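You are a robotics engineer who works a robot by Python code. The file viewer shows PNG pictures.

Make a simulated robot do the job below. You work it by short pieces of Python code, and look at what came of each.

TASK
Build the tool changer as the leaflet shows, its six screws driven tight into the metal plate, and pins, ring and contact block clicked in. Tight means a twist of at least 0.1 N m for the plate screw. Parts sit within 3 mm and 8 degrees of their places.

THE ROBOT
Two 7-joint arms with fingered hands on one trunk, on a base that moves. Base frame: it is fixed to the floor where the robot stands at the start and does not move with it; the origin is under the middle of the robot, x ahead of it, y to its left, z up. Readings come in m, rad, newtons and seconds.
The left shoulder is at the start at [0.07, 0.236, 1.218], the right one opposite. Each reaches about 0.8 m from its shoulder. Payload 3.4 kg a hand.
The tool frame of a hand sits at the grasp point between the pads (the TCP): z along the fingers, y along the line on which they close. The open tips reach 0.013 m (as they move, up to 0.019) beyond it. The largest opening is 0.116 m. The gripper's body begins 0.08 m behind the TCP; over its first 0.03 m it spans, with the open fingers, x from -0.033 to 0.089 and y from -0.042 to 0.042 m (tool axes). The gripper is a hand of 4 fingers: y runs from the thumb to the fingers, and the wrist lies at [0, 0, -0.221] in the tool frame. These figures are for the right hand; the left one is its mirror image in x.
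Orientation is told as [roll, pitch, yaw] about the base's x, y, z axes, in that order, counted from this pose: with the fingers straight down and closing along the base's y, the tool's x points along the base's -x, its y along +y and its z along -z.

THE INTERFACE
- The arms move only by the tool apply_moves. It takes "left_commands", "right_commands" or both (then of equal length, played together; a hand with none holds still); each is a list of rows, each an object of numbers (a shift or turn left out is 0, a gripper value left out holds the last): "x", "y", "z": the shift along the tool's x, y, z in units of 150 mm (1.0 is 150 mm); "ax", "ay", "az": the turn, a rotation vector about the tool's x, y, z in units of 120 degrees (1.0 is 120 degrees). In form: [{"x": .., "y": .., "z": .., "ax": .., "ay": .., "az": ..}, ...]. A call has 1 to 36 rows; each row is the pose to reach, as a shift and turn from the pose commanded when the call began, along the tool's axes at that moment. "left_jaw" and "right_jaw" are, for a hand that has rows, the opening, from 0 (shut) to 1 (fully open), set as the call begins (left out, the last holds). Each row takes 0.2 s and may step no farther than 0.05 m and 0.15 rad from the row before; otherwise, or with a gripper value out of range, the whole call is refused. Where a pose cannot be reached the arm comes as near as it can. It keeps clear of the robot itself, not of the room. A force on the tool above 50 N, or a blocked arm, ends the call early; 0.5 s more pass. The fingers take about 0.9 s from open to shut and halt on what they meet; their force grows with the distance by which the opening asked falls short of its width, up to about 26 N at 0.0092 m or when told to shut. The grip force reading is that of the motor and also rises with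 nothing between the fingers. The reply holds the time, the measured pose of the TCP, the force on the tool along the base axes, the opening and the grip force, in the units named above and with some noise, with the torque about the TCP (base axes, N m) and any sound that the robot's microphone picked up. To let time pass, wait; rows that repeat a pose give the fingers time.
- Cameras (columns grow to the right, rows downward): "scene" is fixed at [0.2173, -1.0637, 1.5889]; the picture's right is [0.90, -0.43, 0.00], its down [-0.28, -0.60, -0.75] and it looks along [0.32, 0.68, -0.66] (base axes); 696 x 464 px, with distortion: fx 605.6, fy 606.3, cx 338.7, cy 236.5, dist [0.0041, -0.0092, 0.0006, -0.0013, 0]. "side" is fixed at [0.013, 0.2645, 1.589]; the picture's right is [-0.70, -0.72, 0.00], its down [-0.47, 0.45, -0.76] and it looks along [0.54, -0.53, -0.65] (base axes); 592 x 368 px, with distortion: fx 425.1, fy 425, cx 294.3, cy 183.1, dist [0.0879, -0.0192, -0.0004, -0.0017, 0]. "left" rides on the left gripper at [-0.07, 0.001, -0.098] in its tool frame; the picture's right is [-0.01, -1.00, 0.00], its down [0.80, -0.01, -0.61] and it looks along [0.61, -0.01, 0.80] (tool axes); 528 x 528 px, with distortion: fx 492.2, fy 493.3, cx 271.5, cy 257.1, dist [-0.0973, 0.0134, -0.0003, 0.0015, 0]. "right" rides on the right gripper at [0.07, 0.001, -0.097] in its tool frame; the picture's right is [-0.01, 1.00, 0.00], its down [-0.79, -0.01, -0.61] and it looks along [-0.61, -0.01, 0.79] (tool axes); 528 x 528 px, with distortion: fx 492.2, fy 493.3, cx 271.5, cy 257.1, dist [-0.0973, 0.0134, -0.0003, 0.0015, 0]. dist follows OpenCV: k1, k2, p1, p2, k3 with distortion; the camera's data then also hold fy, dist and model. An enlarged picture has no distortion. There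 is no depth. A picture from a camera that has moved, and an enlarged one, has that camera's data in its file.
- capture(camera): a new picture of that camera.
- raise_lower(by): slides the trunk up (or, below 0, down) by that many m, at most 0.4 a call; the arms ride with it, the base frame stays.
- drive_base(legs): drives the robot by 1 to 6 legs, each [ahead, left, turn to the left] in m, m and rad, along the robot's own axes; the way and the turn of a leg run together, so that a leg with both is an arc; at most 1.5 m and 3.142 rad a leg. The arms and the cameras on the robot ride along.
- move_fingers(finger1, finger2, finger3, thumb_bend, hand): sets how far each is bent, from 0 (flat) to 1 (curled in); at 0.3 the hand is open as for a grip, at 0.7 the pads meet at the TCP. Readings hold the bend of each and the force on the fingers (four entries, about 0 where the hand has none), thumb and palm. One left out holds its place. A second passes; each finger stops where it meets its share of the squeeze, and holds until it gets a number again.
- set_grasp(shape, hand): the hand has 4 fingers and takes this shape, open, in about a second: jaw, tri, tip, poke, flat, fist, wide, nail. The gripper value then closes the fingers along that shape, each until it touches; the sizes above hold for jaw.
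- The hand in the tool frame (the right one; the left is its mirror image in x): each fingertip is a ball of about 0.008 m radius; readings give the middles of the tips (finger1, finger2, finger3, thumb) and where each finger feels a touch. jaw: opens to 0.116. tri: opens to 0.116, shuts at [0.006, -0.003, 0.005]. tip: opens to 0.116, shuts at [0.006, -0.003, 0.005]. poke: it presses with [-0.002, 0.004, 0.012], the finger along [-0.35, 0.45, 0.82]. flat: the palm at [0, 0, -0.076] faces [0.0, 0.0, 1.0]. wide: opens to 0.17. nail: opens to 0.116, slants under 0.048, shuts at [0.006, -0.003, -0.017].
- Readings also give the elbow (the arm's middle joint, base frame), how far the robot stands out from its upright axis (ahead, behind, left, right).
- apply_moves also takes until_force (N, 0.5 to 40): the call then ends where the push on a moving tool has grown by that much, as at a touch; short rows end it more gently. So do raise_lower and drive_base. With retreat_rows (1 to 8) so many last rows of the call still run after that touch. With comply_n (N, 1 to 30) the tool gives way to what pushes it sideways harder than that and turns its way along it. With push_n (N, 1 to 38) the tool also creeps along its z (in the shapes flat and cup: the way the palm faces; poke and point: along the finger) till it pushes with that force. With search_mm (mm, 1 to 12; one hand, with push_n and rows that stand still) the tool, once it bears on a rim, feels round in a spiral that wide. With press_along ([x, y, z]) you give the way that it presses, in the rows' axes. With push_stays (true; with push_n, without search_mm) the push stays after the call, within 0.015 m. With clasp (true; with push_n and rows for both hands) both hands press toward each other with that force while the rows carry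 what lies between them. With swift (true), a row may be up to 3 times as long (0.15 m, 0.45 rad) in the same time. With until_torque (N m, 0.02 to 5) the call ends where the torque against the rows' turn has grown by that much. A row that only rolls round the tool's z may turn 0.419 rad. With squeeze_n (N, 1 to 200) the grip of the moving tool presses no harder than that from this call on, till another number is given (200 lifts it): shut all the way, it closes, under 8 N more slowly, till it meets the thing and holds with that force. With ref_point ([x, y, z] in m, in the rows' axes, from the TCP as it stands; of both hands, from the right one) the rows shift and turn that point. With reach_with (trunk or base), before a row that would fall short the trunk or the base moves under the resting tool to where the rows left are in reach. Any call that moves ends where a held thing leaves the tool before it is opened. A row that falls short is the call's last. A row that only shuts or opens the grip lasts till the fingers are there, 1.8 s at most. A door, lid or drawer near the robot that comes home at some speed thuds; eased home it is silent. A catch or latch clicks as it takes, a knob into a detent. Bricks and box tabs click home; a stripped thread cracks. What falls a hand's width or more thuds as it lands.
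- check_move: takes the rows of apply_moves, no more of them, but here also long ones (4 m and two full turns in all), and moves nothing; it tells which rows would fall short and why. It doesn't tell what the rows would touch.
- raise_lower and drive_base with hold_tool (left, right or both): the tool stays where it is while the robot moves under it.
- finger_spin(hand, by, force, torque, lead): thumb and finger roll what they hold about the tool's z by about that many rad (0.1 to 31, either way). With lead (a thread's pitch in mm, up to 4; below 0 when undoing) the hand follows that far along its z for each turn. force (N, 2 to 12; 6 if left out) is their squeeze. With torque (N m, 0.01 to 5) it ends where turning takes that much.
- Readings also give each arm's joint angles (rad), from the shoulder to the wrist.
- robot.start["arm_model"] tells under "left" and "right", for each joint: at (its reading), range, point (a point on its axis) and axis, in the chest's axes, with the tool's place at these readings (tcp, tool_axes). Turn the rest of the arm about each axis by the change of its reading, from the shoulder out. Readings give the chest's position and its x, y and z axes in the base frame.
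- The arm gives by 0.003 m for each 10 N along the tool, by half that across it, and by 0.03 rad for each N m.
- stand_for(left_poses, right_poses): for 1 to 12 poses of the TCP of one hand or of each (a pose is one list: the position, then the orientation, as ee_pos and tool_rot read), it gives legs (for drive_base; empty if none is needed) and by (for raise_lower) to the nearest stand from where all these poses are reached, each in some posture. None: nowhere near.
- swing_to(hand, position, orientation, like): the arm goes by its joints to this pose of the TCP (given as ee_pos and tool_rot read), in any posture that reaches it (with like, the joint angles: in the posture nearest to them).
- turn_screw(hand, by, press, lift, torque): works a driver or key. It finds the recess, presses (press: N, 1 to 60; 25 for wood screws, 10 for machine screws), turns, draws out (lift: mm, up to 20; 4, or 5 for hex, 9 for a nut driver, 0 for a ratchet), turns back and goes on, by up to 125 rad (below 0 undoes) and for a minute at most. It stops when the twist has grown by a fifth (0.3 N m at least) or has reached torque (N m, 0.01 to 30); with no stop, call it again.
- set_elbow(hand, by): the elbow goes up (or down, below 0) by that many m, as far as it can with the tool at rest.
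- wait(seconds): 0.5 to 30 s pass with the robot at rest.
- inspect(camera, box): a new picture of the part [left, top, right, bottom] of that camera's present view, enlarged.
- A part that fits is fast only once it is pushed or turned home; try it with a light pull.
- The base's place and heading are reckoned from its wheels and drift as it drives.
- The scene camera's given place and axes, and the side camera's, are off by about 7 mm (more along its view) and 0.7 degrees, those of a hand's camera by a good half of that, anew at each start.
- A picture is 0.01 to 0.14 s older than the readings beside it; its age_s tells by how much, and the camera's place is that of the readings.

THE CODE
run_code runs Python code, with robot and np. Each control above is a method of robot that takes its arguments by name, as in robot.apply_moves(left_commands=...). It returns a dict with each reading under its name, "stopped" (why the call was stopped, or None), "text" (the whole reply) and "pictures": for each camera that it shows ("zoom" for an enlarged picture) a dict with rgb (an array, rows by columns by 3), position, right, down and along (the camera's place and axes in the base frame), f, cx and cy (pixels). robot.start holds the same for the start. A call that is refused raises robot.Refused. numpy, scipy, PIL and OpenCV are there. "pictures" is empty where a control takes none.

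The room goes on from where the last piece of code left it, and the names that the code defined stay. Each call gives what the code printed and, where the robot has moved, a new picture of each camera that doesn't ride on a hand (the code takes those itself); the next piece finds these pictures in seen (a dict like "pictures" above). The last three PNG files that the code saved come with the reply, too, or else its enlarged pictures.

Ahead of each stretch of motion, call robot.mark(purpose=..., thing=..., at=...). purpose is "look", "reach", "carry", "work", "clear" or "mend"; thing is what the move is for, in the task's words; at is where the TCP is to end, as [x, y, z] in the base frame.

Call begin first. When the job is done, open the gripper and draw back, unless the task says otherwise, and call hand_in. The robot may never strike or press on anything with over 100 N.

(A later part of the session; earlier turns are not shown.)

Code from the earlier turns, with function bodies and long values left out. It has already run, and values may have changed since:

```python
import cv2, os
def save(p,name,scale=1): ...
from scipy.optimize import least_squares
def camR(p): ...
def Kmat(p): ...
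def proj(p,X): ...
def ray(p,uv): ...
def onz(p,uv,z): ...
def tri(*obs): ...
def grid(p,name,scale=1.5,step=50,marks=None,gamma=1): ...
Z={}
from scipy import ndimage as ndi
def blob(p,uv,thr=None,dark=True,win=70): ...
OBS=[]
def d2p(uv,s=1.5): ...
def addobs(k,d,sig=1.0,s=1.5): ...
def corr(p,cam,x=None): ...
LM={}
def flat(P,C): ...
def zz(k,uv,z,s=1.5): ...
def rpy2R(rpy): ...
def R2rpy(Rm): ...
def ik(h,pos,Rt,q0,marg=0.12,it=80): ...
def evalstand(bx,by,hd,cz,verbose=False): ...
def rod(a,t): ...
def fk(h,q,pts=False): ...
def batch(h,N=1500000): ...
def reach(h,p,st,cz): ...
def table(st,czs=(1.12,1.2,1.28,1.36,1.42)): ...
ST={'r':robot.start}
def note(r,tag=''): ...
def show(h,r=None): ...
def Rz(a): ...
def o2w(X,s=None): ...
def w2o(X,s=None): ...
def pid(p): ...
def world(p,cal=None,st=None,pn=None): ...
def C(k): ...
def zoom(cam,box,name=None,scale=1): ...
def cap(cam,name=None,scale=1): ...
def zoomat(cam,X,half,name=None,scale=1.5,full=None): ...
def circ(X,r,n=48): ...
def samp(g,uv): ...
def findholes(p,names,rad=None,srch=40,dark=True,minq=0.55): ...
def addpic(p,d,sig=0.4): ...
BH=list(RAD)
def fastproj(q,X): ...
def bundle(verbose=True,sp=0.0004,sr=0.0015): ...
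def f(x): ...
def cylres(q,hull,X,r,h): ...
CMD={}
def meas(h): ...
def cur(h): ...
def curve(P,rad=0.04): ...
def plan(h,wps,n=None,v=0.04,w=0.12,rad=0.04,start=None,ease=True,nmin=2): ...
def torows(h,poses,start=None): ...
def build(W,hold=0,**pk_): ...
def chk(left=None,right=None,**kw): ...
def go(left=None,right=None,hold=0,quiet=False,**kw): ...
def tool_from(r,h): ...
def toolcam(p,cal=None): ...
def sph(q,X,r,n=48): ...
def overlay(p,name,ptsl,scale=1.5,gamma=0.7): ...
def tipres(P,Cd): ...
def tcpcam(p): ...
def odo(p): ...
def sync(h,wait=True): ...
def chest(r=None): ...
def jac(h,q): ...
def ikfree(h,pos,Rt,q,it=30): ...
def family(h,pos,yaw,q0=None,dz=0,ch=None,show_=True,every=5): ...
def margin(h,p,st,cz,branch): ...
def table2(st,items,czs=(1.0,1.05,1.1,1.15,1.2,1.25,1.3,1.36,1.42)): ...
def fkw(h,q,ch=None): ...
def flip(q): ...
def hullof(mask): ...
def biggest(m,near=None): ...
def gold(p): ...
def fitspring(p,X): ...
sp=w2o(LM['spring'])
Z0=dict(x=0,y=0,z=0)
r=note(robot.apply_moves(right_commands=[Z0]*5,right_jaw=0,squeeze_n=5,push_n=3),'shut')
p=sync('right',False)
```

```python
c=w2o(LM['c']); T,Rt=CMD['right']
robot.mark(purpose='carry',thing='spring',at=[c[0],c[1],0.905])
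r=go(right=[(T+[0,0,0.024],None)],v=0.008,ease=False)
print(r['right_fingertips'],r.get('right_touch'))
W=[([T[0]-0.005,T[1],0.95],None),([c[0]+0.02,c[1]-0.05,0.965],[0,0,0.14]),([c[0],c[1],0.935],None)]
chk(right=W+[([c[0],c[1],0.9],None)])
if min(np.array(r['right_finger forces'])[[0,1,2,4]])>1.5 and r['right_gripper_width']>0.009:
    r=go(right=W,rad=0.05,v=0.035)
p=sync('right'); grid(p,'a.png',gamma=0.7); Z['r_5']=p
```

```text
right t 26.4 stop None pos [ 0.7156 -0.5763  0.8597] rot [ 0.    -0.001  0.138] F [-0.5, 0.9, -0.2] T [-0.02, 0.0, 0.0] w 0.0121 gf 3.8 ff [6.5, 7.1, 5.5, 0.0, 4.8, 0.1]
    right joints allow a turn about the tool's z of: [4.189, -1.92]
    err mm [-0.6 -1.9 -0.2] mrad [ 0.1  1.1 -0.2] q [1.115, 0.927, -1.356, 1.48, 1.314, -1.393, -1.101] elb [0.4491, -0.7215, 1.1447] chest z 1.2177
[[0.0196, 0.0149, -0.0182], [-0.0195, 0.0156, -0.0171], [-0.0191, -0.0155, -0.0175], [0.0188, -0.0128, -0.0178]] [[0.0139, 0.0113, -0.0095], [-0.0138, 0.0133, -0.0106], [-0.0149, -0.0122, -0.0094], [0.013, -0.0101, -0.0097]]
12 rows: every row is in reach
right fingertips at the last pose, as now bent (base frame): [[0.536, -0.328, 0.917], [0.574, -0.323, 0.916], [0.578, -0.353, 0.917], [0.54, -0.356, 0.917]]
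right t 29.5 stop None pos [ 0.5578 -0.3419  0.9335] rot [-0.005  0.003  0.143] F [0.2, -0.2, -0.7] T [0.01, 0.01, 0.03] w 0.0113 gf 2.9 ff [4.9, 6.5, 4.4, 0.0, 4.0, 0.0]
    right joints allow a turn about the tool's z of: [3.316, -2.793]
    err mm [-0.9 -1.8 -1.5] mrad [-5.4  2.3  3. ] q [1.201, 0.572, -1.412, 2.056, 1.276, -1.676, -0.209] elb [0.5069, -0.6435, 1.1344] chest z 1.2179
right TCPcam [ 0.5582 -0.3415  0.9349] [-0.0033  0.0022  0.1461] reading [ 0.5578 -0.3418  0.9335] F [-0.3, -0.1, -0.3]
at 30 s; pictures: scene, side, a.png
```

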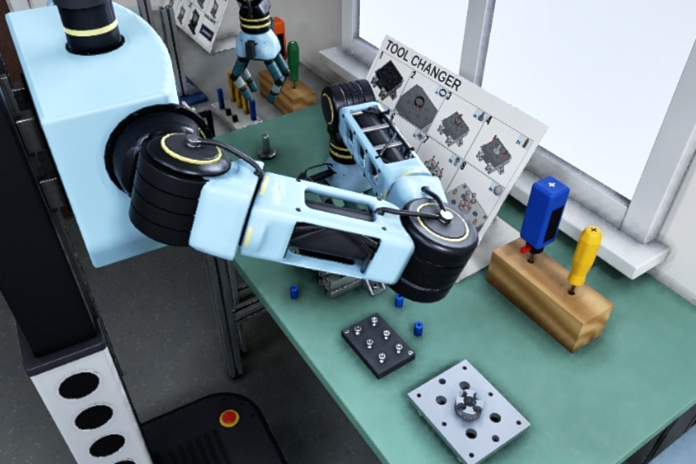

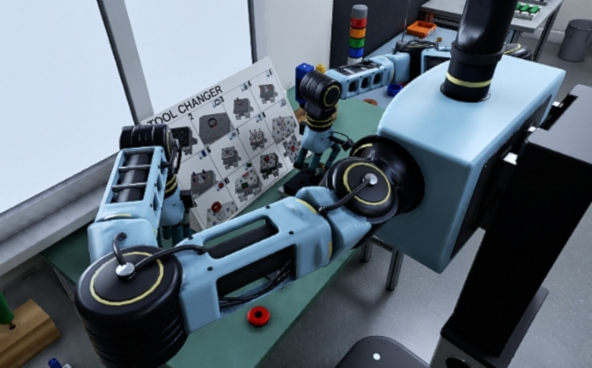

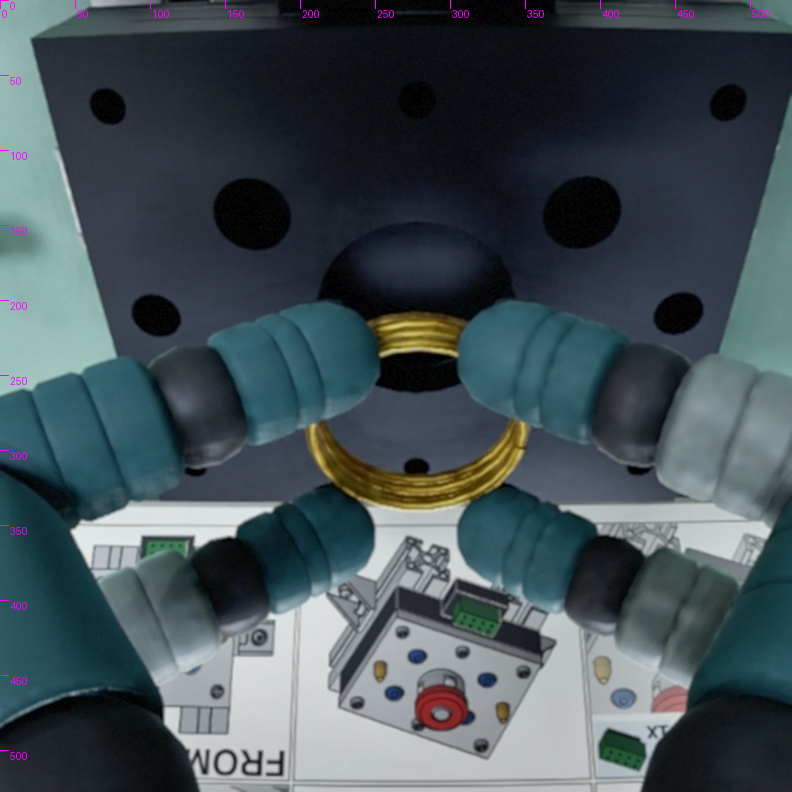

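```python
d=findholes(p,BH,srch=10); print(list(d)); addpic(p,d,0.3); bundle(); c=w2o(LM['c'])
def silfit(q,mask,model,x0,dirs):
    hull=hullof(mask); t=np.radians(dirs); D=np.c_[np.cos(t),np.sin(t)]
    s=least_squares(lambda x:(proj(q,model(x))@D.T).max(0)-(hull@D.T).max(0)-0.5,x0,x_scale=1e-3); return s.x,np.abs(s.fun).max()
m=gold(p); m[:190]=0; m[350:]=0; m[:,:190]=0; m[:,370:]=0; m=ndi.binary_opening(m)
x,e=silfit(odo(p),m,lambda x:np.concatenate([circ(x+[0,0,s*0.004],0.0183,90) for s in(-1,1)]),[c[0],c[1],0.943],[5,20,35,80,90,100,145,160,175,265,270,275])
T,Rt=CMD['right']; print('spring',x,e,'in tool',Rt.T@(x-T),'bore',c); spr=x
```

```text
['sBL', 'pL', 'sFL', 'bFL', 'sBM', 'sBR', 'sFM', 'bFR', 'pR', 'sFR']
scene [-3.3368 -5.3448 -6.306  -7.5791  4.3705  4.3602] sd [1.6 1.4 1.3 1.3 1.5 1.5]
side [-1.9214 -2.8465 -5.1889 -5.1081  1.8495 -1.6065] sd [1.5 1.4 1.3 1.3 1.6 1.5]
left [ 5.4051 -2.8987 -2.4154  3.0589 -7.0216 -0.0756] sd [0.4 0.5 0.8 1.8 1.6 1.6]
right [-1.3727 -3.177  -9.9062  2.0835  0.1808  1.8537] sd [0.3 0.4 0.8 1.5 1.5 1.4]
stand {1: array([ 0.0067, -0.0048,  0.0004])} centre(odom) [ 0.5588 -0.3402  0.9088]
pose noise rms [0.2388 0.1901 0.0745 0.8264 1.0489 0.4686]
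bad [('k5', 'sBL', array([  0.3, -10.2])), ('k5', 'sBR', array([-0.1, -8.5]))]
spring [ 0.558  -0.3405  0.9427] 0.7627031731724117 in tool [ 0.0001  0.001  -0.0078] bore [ 0.5588 -0.3402  0.9088]
at 30 s; pictures: none, as the robot has not moved
```

```python
OBS[:]=[o for o in OBS if not(o[1]=='k5' and o[2] in('sBL','sBR'))]; bundle(False); c=w2o(LM['c'])
tgt=T+[c[0]-spr[0],c[1]-spr[1],0]; tgt[2]=0.8995
robot.mark(purpose='carry',thing='spring',at=list(tgt))
r=go(right=[([tgt[0],tgt[1],0.92],None),(tgt,None)],v=0.005,rad=0.005,ease=False,until_force=2)
p=sync('right'); print(ST['r'].get('right_touch')); grid(p,'a.png',gamma=0.7)
```

```text
right t 32.6 stop stopped in row 8 (right hand): the force on the tool changed by as much as was asked; the commanded pose now lies on the row's line, as far along as the tool got pos [ 0.5574 -0.3389  0.9005] rot [-0.002  0.     0.146] F [-0.1, 0.5, 0.8] T [0.02, 0.0, 0.0] w 0.0116 gf 3.5 ff [4.3, 5.0, 3.6, 0.0, 4.0, 0.0]
    right joints allow a turn about the tool's z of: [3.491, -2.793] | stopped in row 8 (right hand): the force on the tool changed by as much as was asked; the commanded pose now lies on the row's line, as far along as the tool got
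    err mm [-1.7  2.3  1. ] mrad [ 1.6 -2.  -0.1] q [1.148, 0.565, -1.461, 2.019, 1.199, -1.614, -0.23] elb [0.499, -0.6434, 1.122] chest z 1.2179
right TCPcam [ 0.5594 -0.3398  0.901 ] [-0.0027  0.0012  0.1473] reading [ 0.5578 -0.3389  0.9003] F [-0.7, 0.5, 0.2]
[[0.0138, 0.0117, -0.0091], [-0.0155, 0.0134, -0.0093], [-0.0142, -0.0115, -0.0101], [0.0138, -0.01, -0.0093]]
at 33 s; pictures: scene, side, a.png
```

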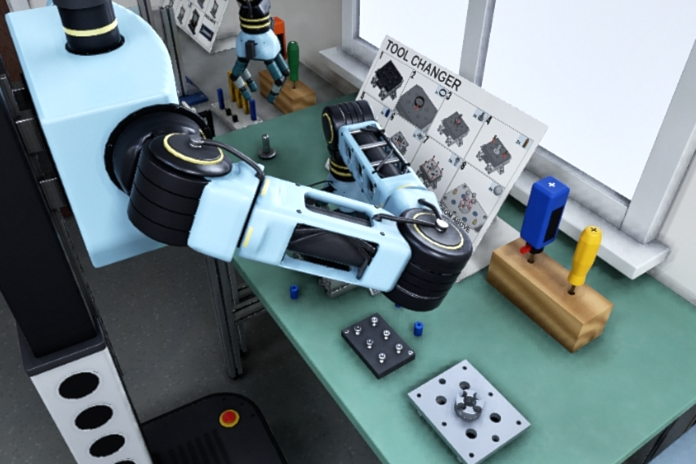

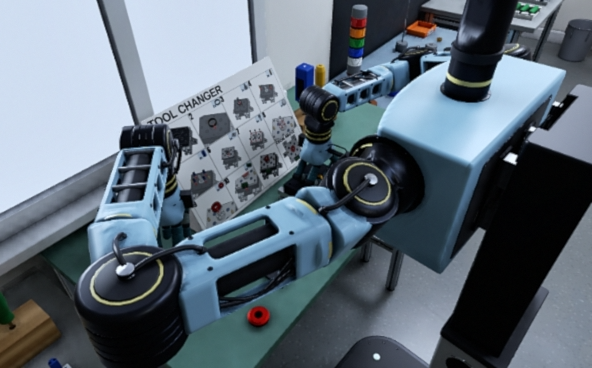

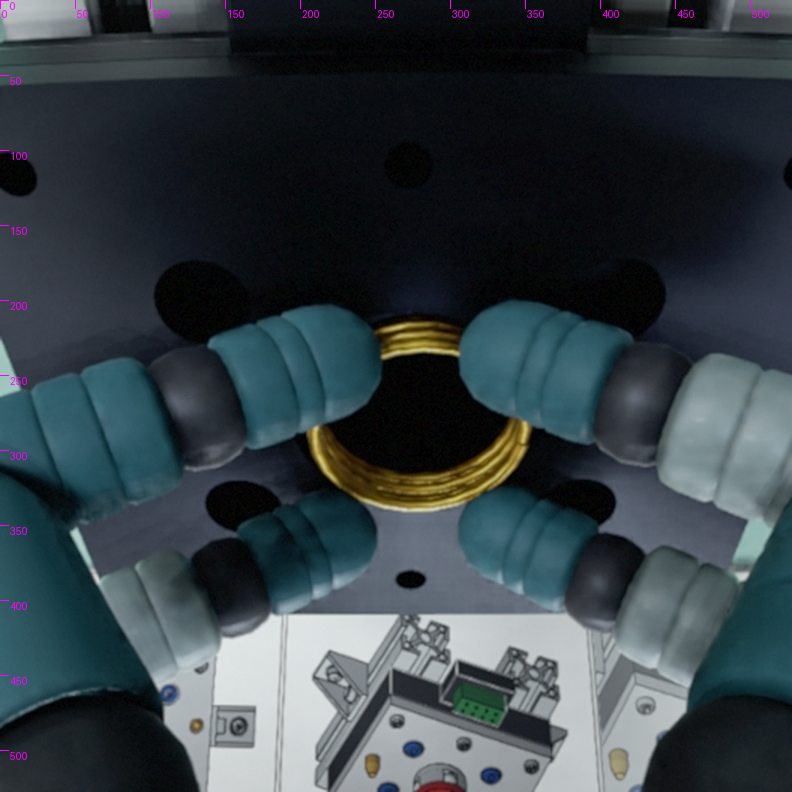

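```python
T,Rt=CMD['right']
robot.mark(purpose='clear',thing='spring',at=[0.595,-0.36,1.02])
r=go(right=[(T+[0,0,0.003],None)],hold=2,ease=False,right_jaw=0.25)
r=go(right=[(T+[0,0,0.05],None),([0.595,-0.36,1.02],None)])
p=sync('right'); d=findholes(p,BH,srch=10); print(list(d))
p=zoomat('right',LM['c'],0.06); d=findholes(p,BH,srch=20); grid(p,'a.png',gamma=0.6,marks=d.values()); Z['r_6']=p
```

```text
right t 34.1 stop None pos [ 0.5567 -0.3397  0.9026] rot [-0.002  0.     0.146] F [0.3, 0.8, -0.4] T [0.02, -0.01, -0.01] w 0.0289 gf 0.0 ff [0.0, 0.1, 0.1, 0.0, 0.0, 0.0]
    right joints allow a turn about the tool's z of: [3.491, -2.793]
    err mm [-2.7  0.1 -1.4] mrad [ 0.9 -1.1 -1.3] q [1.152, 0.567, -1.457, 2.023, 1.204, -1.62, -0.23] elb [0.5024, -0.6418, 1.1226] chest z 1.2179
right t 35.8 stop None pos [ 0.5943 -0.3602  1.0199] rot [-0.002  0.002  0.146] F [0.3, -0.5, -0.4] T [-0.01, 0.0, -0.01] w 0.029 gf 0.0 ff [0.0, 0.1, 0.0, 0.0, 0.1, 0.0]
    right joints allow a turn about the tool's z of: [3.316, -2.618]
    err mm [-0.7 -0.2 -0.1] mrad [ 0.6  0.9 -1.3] q [1.407, 0.607, -1.316, 1.981, 1.51, -1.772, -0.304] elb [0.5166, -0.651, 1.1829] chest z 1.2161
right TCPcam [ 0.5953 -0.3604  1.0197] [-0.0037  0.001   0.1461] reading [ 0.5944 -0.3603  1.0199] F [-0.6, -0.1, -0.3]
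['sBL', 'pL', 'bBL', 'sBM', 'bBR', 'sBR', 'pR']
at 36 s; pictures: scene, side, a.png
```

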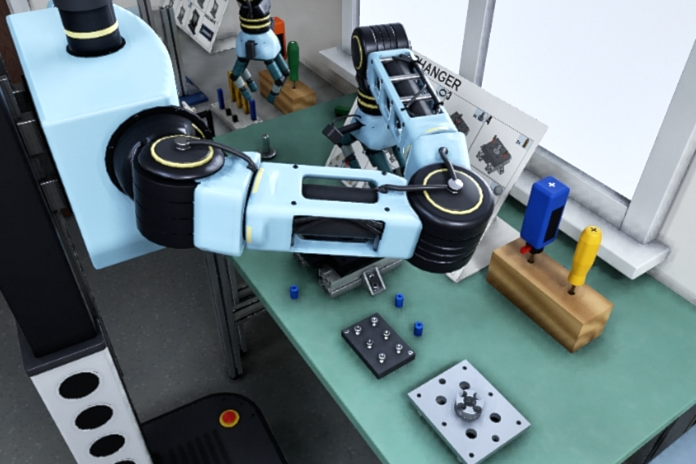

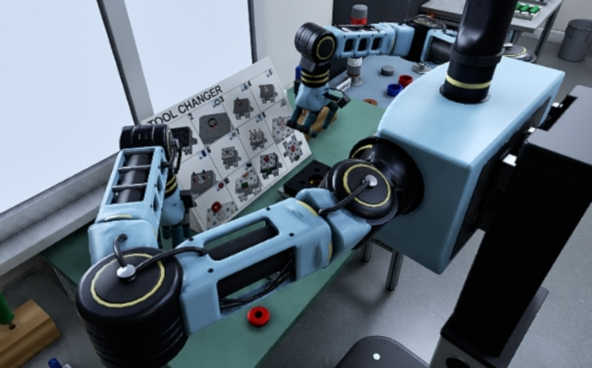

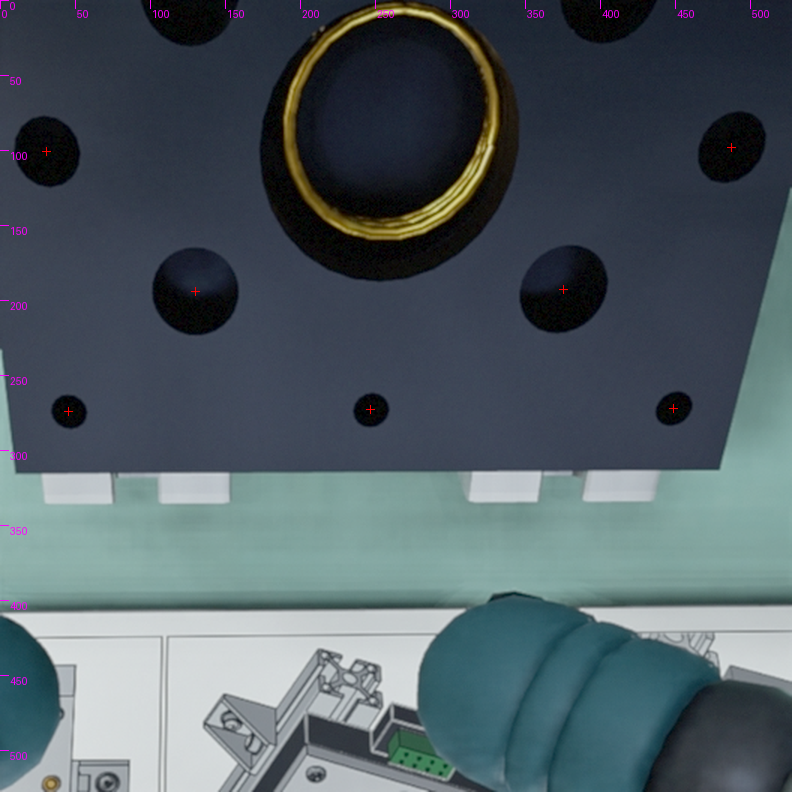

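```python
addpic(p,d,0.4); bundle(False); c=w2o(LM['c'])
m=biggest(gold(p)); x,e=silfit(odo(p),m,lambda x:np.concatenate([circ(x+[0,0,s*0.004],0.0183,90) for s in(-1,1)]),[c[0],c[1],0.89],np.arange(-30,211,15)); print('spring in bore',x,e,'bore',c)
def tcpfor(h,X,yaw,pair='near',dz=0.004):
    """TCP so that the pair's middle is at X"""
    sx=(1 if h=='right' else -1)*(1 if pair=='near' else -1)*0.019
    Rt=yaw if np.ndim(yaw)==2 else rpy2R([0,0,yaw])
    return np.array(X)-Rt@np.array([sx,0,dz])
pt=w2o(LM['pisTop']); print(pt)
G=tcpfor('left',pt-[0,0,0.011],0.9); print(G)
sync('left',False)
WL=[(G+[0,0,0.06],[0,0,0.9]),(G+[0,0,0.022],None)]; WR=[([0.592,-0.565,0.995],[0,0,1.71])]
chk(left=WL+[(G,None)],right=WR)
robot.mark(purpose='reach',thing='piston',at=list(G))
r=go(left=WL,right=WR,left_jaw=0.27)
p=sync('left'); sync('right',False); grid(p,'a.png'); Z['l_3']=p
Z['l_3b']=zoomat('left',LM['pisTop']-[0,0,0.02],0.03); grid(Z['l_3b'],'b.png'); grid(cap('right'),'c.png',gamma=0.7)
```

```text
spring in bore [ 0.5592 -0.3377  0.887 ] 1.142177159139976 bore [ 0.5588 -0.3402  0.9088]
[0.5435 0.0438 0.8933]
[0.5317 0.0289 0.8863]
left TCPcam [0.5502 0.0562 0.9884] [-0.0022  0.005   0.8967] reading [0.5495 0.0578 0.9883] F [1.0, 0.1, 0.0]
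16 rows: every row is in reach
left fingertips at the last pose, as now bent (base frame): [[0.524, 0.06, 0.883], [0.5, 0.03, 0.883], [0.539, -0.001, 0.882], [0.564, 0.028, 0.883]]
right fingertips at the last pose, as now bent (base frame): [[0.57, -0.587, 1.01], [0.565, -0.55, 1.011], [0.609, -0.544, 1.011], [0.615, -0.581, 1.011]]
left t 40.1 stop None pos [0.5311 0.0295 0.9097] rot [ 0.    -0.004  0.898] F [0.3, -0.4, 0.2] T [0.01, 0.01, 0.0] w 0.0308 gf 0.1 ff [0.0, 0.1, 0.1, 0.1, 0.1, 0.0]
    left joints allow a turn about the tool's z of: [2.967, -2.793] | right joints allow a turn about the tool's z of: [5.236, -0.524]
    err mm [-0.6  0.6  1.4] mrad [ 3.1 -2.5 -2. ] q [1.792, 1.391, -2.11, 2.204, -1.74, 1.29, 0.096] elb [0.2988, 0.21, 1.2188] chest z 1.2179
right t 40.1 stop None pos [ 0.5894 -0.5654  0.9934] rot [ 0.007 -0.009  1.705] F [-0.7, 0.2, -0.8] T [0.04, 0.02, 0.02] w 0.029 gf 0.1 ff [0.0, 0.0, 0.0, 0.0, 0.0, 0.0]
    left joints allow a turn about the tool's z of: [2.967, -2.793] | right joints allow a turn about the tool's z of: [5.236, -0.524]
    err mm [-2.6 -0.4 -1.6] mrad [ 8.   8.2 -5. ] q [1.278, 1.333, -1.262, 2.175, 1.538, -1.625, -2.384] elb [0.3748, -0.7876, 1.2007] chest z 1.2179
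left TCPcam [0.5309 0.0299 0.9079] [ 0.0009 -0.0042  0.8993] reading [0.531  0.0295 0.9098] F [-0.4, -0.9, -0.5]
right TCPcam [ 0.5891 -0.5651  0.994 ] [ 0.0039 -0.0109  1.7056] reading [ 0.5893 -0.5656  0.9934] F [0.6, -0.3, -0.3]
at 41 s; pictures: scene, side, a.png, b.png, c.png
```

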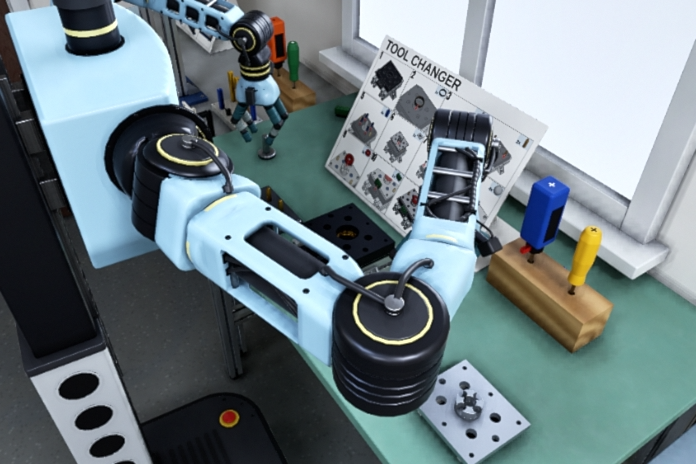

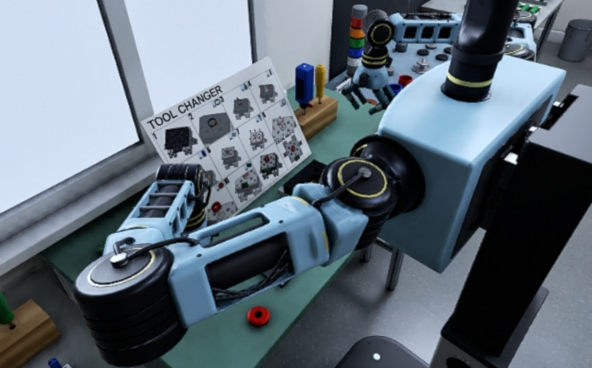

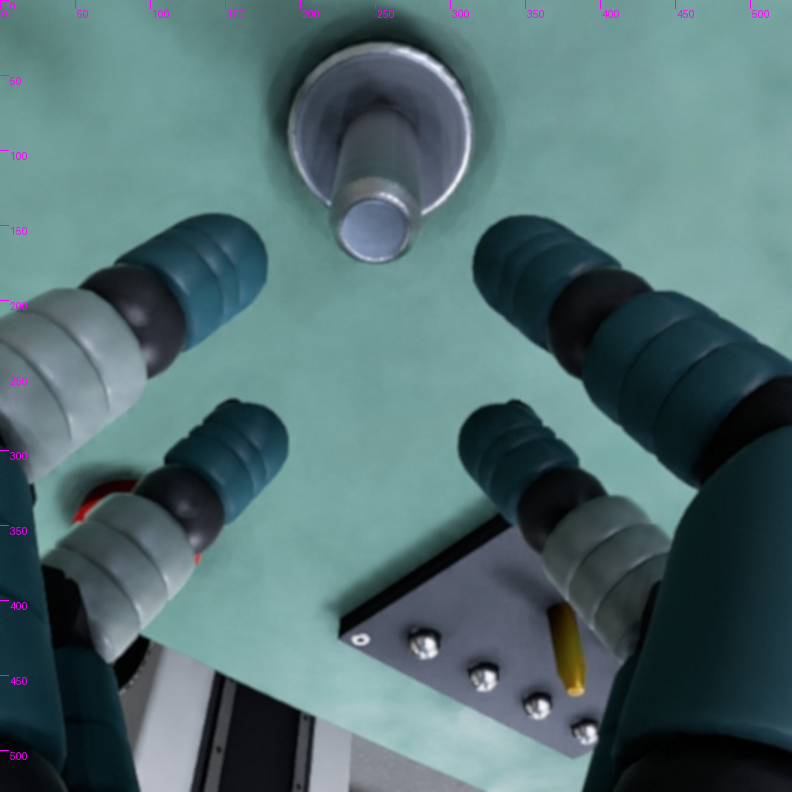

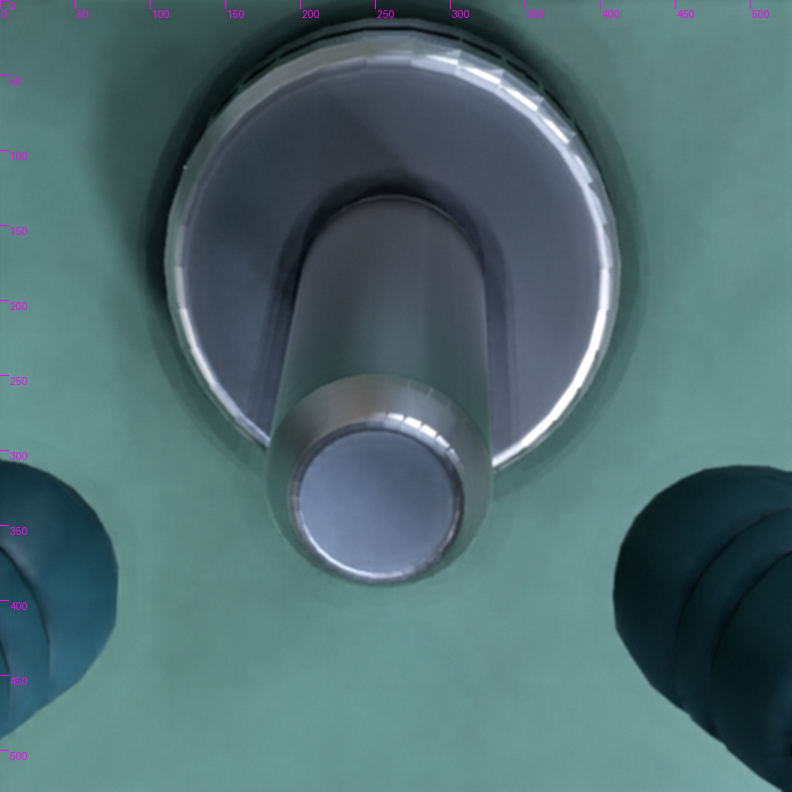

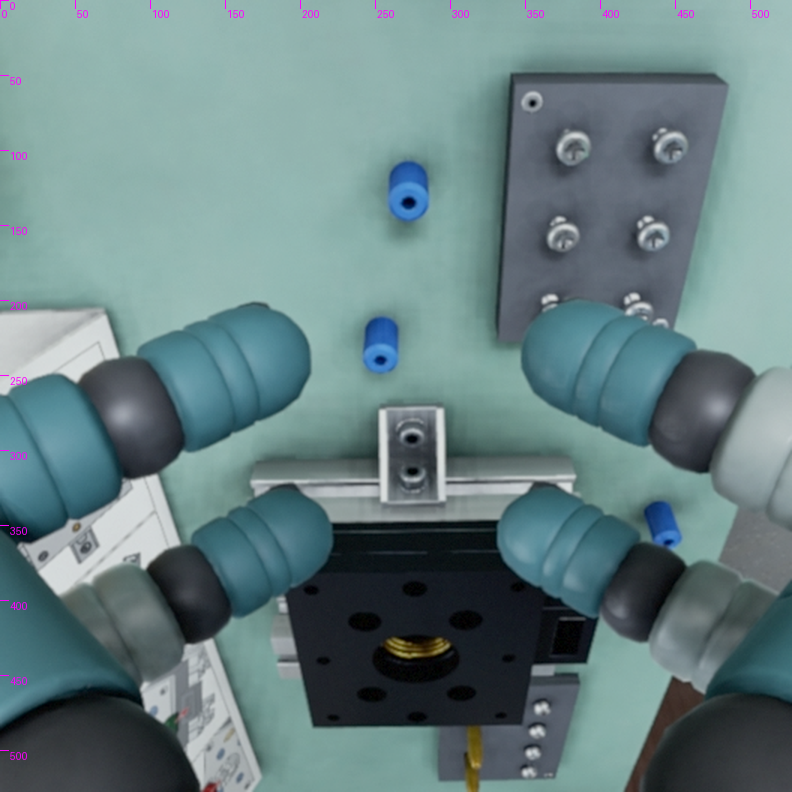

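```python
addobs('l_3b',dict(pisTop=(377,503)),sig=1)
p=zoomat('right',LM['c'],0.06); d=findholes(p,BH,srch=20); print(list(d)); addpic(p,d,0.5); grid(p,'a.png',gamma=0.5,marks=d.values())
Z['r_7']=zoom('right',[230,40,500,270]); grid(Z['r_7'],'b.png')
Z['l_3c']=zoom('left',[215,380,405,520]); grid(Z['l_3c'],'c.png')
```

```text
['sBL', 'pL', 'bBL', 'sFL', 'bFL', 'sBM', 'bBR', 'sBR', 'sFM', 'bFR', 'pR', 'sFR']
at 41 s; pictures: a.png, b.png, c.png
```

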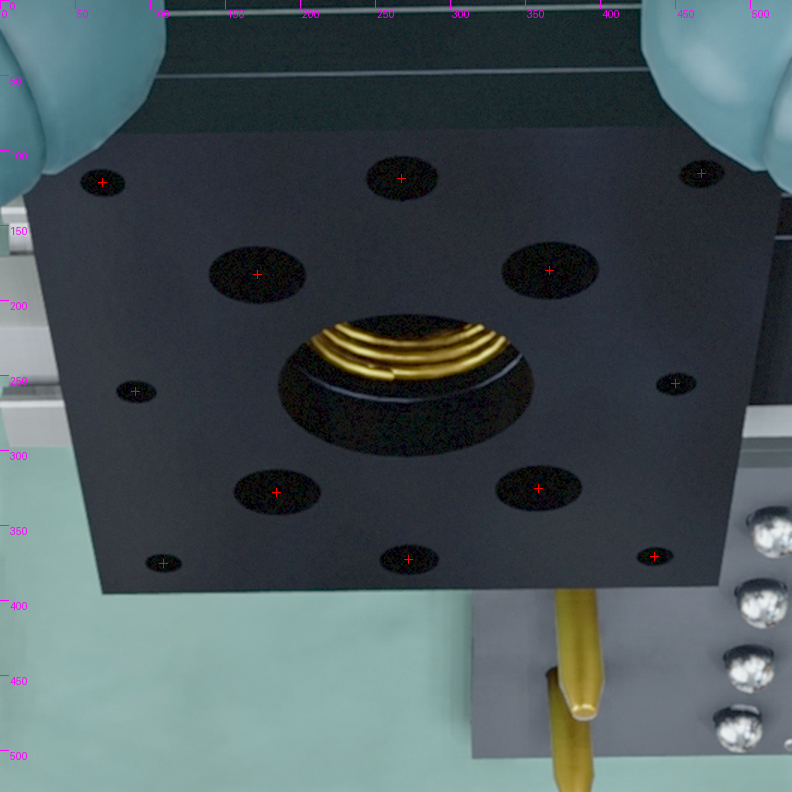

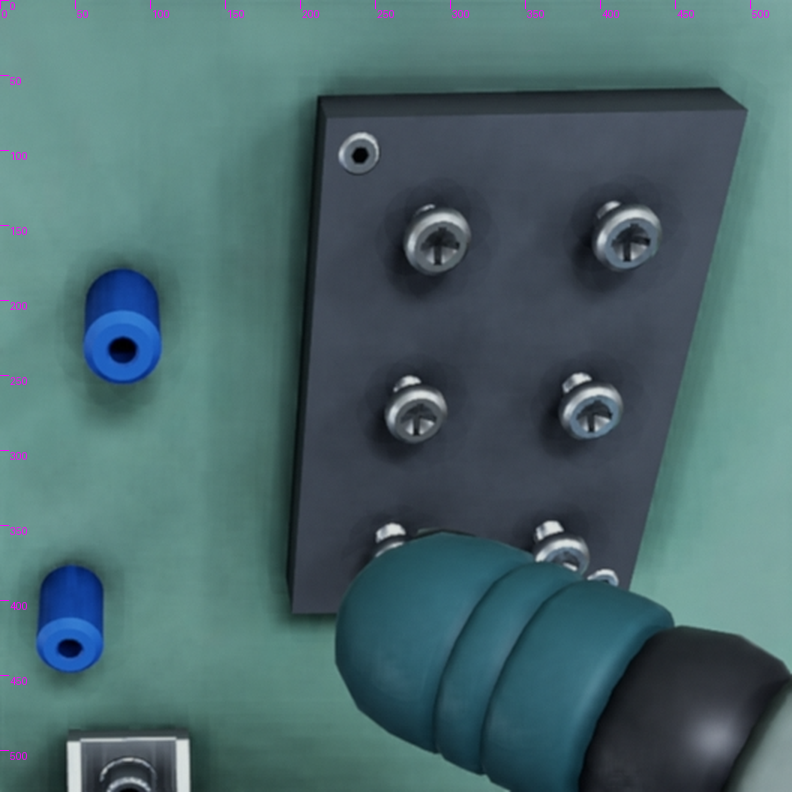

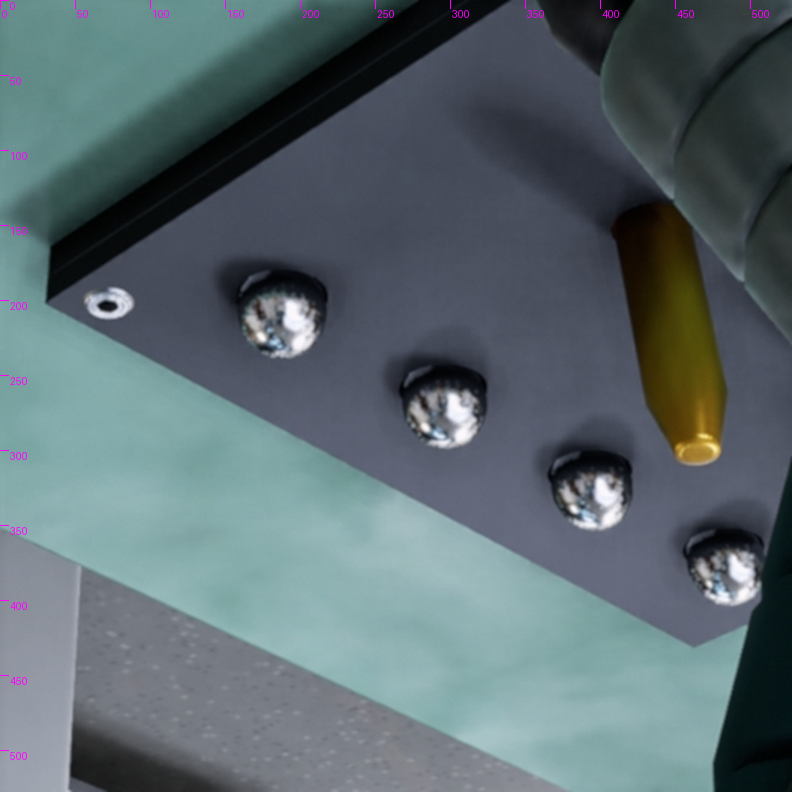

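```python
addobs('r_7',dict(u2=(122,349),u1=(70,648),tBR=(359,154),tcBR=(327,116),tcFR=(748,109),tcBL=(293,613),hBR=(438,247),hFR=(630,242),hBM=(417,418),hFM=(593,415)),sig=0.8)
addobs('l_3c',dict(qFL=(108,305),qcFL=(46,301),qcFR=(694,647),pin1=(698,451)),sig=0.8)
bundle(); pt=w2o(LM['pisTop']); print(pt, w2o(LM['tbFL']))
G=tcpfor('left',pt-[0,0,0.011],0.9); print(G, CMD['left'][0])
robot.mark(purpose='reach',thing='piston',at=list(G))
r=go(left=[(G,[0,0,0.9])],v=0.012)
p=sync('left'); grid(p,'a.png')
```

```text
scene [-4.834  -5.0715 -7.1153 -7.6992  3.6144  3.3128] sd [1.4 1.3 1.1 1.2 1.4 1.3]
side [-2.3896 -2.8736 -5.9646 -5.0402  0.7422 -2.4816] sd [1.5 1.4 1.3 1.2 1.5 1.3]
left [ 5.5474 -2.3961 -2.2613  2.8253 -5.9647 -0.9501] sd [0.3 0.5 0.7 1.6 1.5 1.4]
right [ -1.2833  -3.5985 -11.0286   1.9432   0.7309   0.5204] sd [0.3 0.4 0.6 1.1 1.2 1.1]
stand {1: array([ 0.0066, -0.0051,  0.0003])} centre(odom) [ 0.5581 -0.3401  0.909 ]
pose noise rms [0.2691 0.2601 0.2506 0.6741 0.9495 0.5588]
bad []
[0.5432 0.0442 0.8936] [ 0.4738 -0.4941  0.8414]
[0.5314 0.0294 0.8866] [0.5309 0.0299 0.9079]
left t 41.7 stop None pos [0.5324 0.0283 0.8877] rot [0.001 0.004 0.897] F [-0.6, -0.2, -0.2] T [0.03, 0.02, -0.01] w 0.0308 gf 0.0 ff [0.0, 0.0, 0.0, 0.0, 0.0, 0.0]
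    left joints allow a turn about the tool's z of: [2.967, -2.793]
    err mm [ 1.  -1.1  1.1] mrad [-2.5  3.3 -3. ] q [1.744, 1.367, -2.129, 2.173, -1.768, 1.232, 0.096] elb [0.3043, 0.206, 1.2177] chest z 1.2179
left TCPcam [0.5313 0.0278 0.8868] [0.0005 0.0059 0.8974] reading [0.5323 0.0282 0.8876] F [0.5, -0.2, 0.0]
at 42 s; pictures: scene, side, a.png
```

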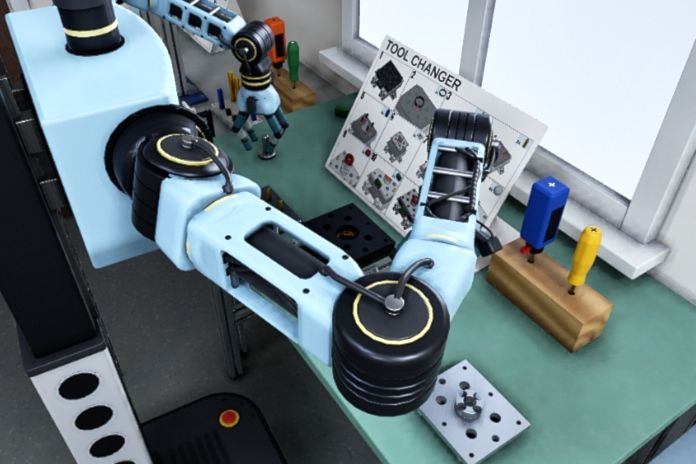

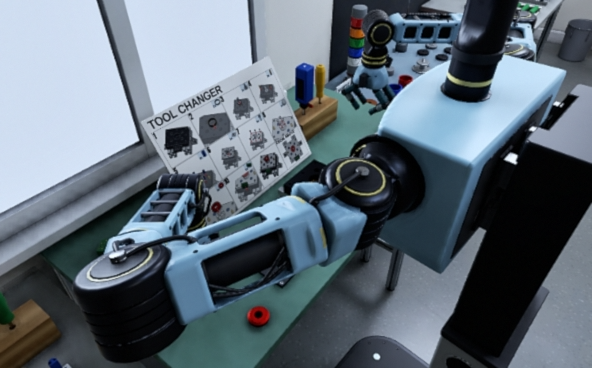

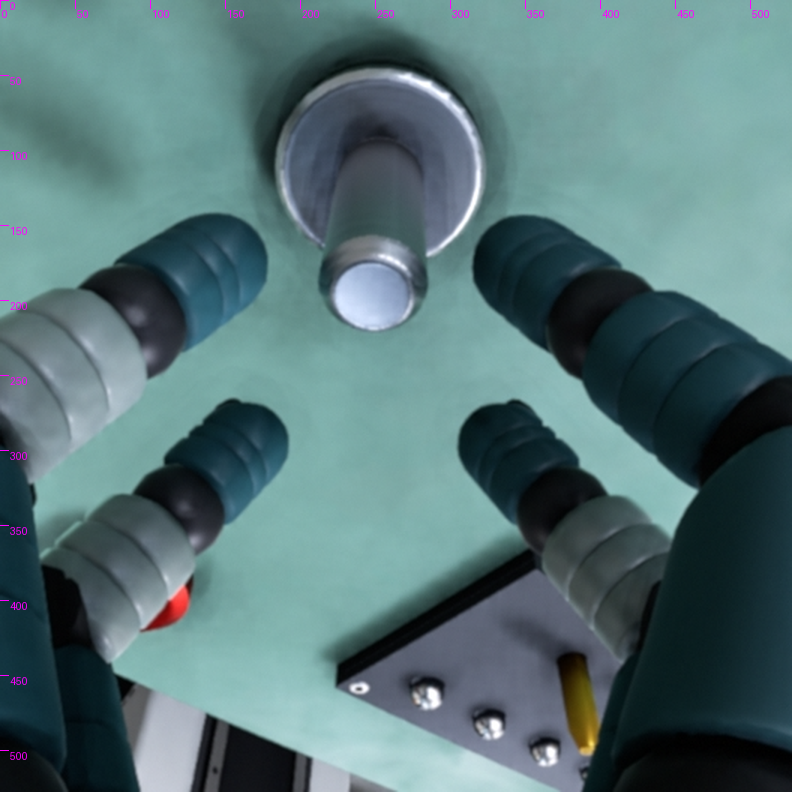

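```python
def shut(h,sq,val=0.0,n=1,**kw):
    r=note(robot.apply_moves(**{h+'_commands':[Z0]*n,h+'_jaw':val,'squeeze_n':sq},**kw),'shut'); show(h); print('   tips',r[h+'_fingertips'],'touch',r.get(h+'_touch')); return r
r=shut('left',12)
p=sync('left',False); grid(p,'a.png')
```

```text
left t 43.7 stop None pos [0.5323 0.0282 0.8877] rot [0.001 0.004 0.897] F [0.6, 0.3, -0.5] T [0.0, 0.01, -0.06] w 0.0071 gf 10.3 ff [0.4, 0.0, 0.0, 0.0, 0.5, 0.0]
    left joints allow a turn about the tool's z of: [2.967, -2.793]
   tips [[-0.0189, 0.0146, 0.0044], [0.0192, 0.0076, 0.0049], [0.0193, -0.0061, 0.0058], [-0.0191, -0.0152, 0.0046]] touch [[-0.0186, 0.0082, 0.0048], None, None, [-0.0194, -0.0076, 0.0048]]
left TCPcam [0.5313 0.0278 0.8869] [0.0006 0.0058 0.8976] reading [0.5323 0.0282 0.8877] F [0.6, 0.3, -0.5]
at 44 s; pictures: scene, side, a.png
```

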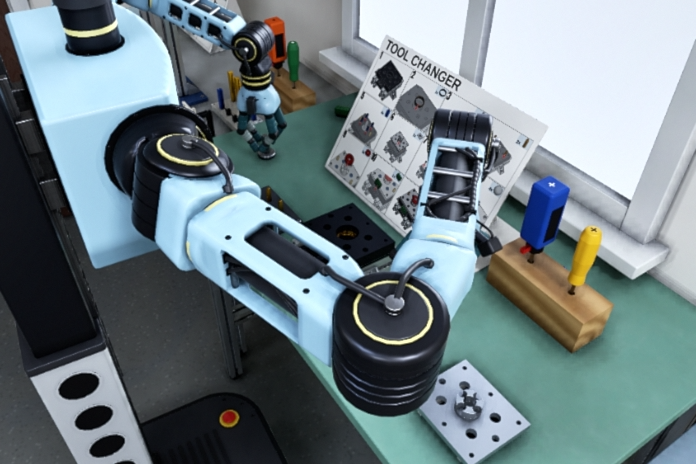

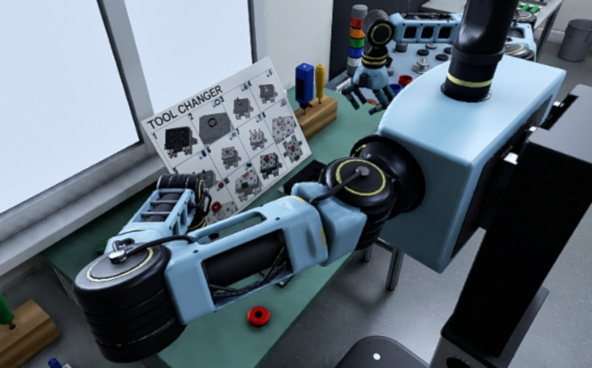

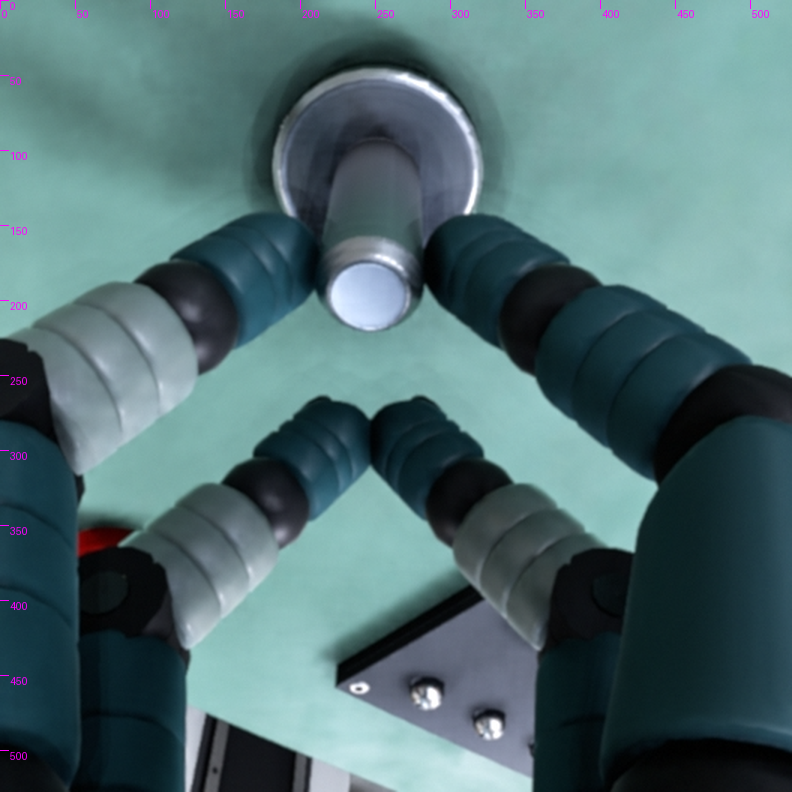

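```python
r=note(robot.wait(seconds=0.5)); show('left'); print(r['left_bend'],r.get('left_touch'))
```

```text
left t 44.2 stop None pos [0.5322 0.0284 0.8872] rot [0.001 0.004 0.897] F [-0.2, -0.1, -0.1] T [-0.04, 0.04, -0.01] w 0.0071 gf 11.9 ff [11.0, 0.1, 0.0, 0.1, 10.9, 0.0]
[0.67, 0.71, 0.72, 0.65] [[-0.0182, 0.008, 0.0053], None, None, [-0.019, -0.0089, 0.0039]]
at 44 s; pictures: scene, side
```

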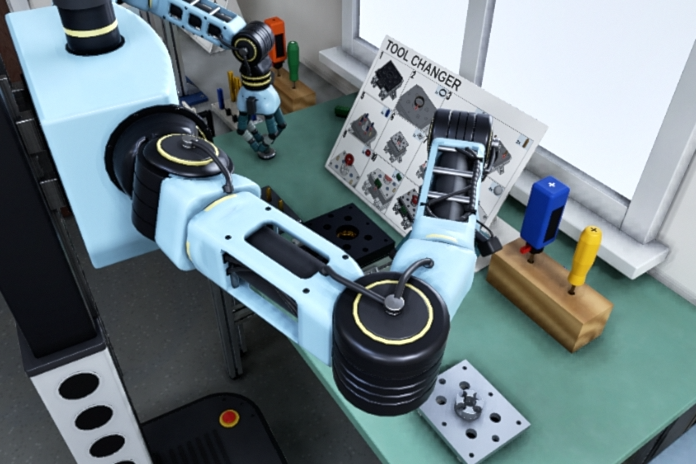

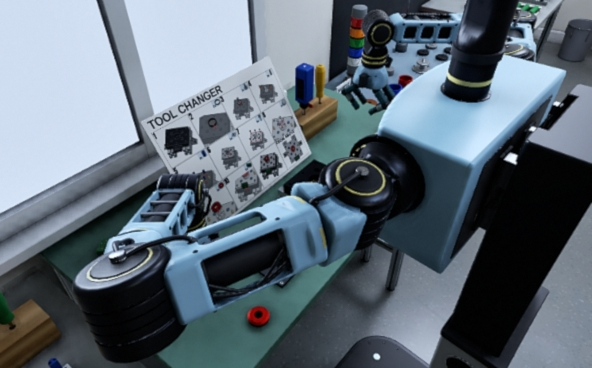

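```python
T,Rt=CMD['left']; c=w2o(LM['c']); H=tcpfor('left',c+[0,0,0.008+0.0413],0.9); print(H)
W=[(T+[0,0,0.10],None),([H[0],H[1]+0.04,1.0],[0,0,0.9]),(H,None)]
chk(left=W+[(H-[0,0,0.03],None)])
robot.mark(purpose='carry',thing='piston',at=list(H))
r=go(left=W,rad=0.06,v=0.038)
p=sync('left'); grid(p,'a.png',gamma=0.7); Z['l_4']=p
Z['r_8']=zoomat('right',LM['c']+[0,0,0.02],0.05); grid(Z['r_8'],'b.png',gamma=0.7)
Z['sc_8']=zoomat('scene',LM['c']+[0,0,0.02],0.06); grid(Z['sc_8'],'c.png',gamma=0.7)
```

```text
[ 0.5463 -0.3549  0.9623]
15 rows: every row is in reach
left fingertips at the last pose, as now bent (base frame): [[0.549, -0.331, 0.927], [0.531, -0.365, 0.928], [0.539, -0.371, 0.928], [0.57, -0.347, 0.928]]
left t 48.4 stop None pos [ 0.5488 -0.3553  0.9615] rot [ 0.003 -0.006  0.906] F [0.0, -0.5, -1.9] T [-0.06, 0.02, 0.0] w 0.0071 gf 12.4 ff [10.9, 0.0, 0.0, 0.0, 10.9, 0.0]
    left joints allow a turn about the tool's z of: [3.84, -2.094]
    err mm [ 2.5 -0.4 -0.8] mrad [ 6.6 -1.4  6. ] q [1.763, 0.031, -1.84, 1.702, -1.412, 1.295, 0.897] elb [0.5141, -0.0615, 1.2645] chest z 1.2188
left TCPcam [ 0.5473 -0.3562  0.9599] [ 0.0023 -0.0029  0.9071] reading [ 0.5487 -0.3549  0.9614] F [-0.2, 0.0, -1.1]
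at 49 s; pictures: scene, side, a.png, b.png, c.png
```

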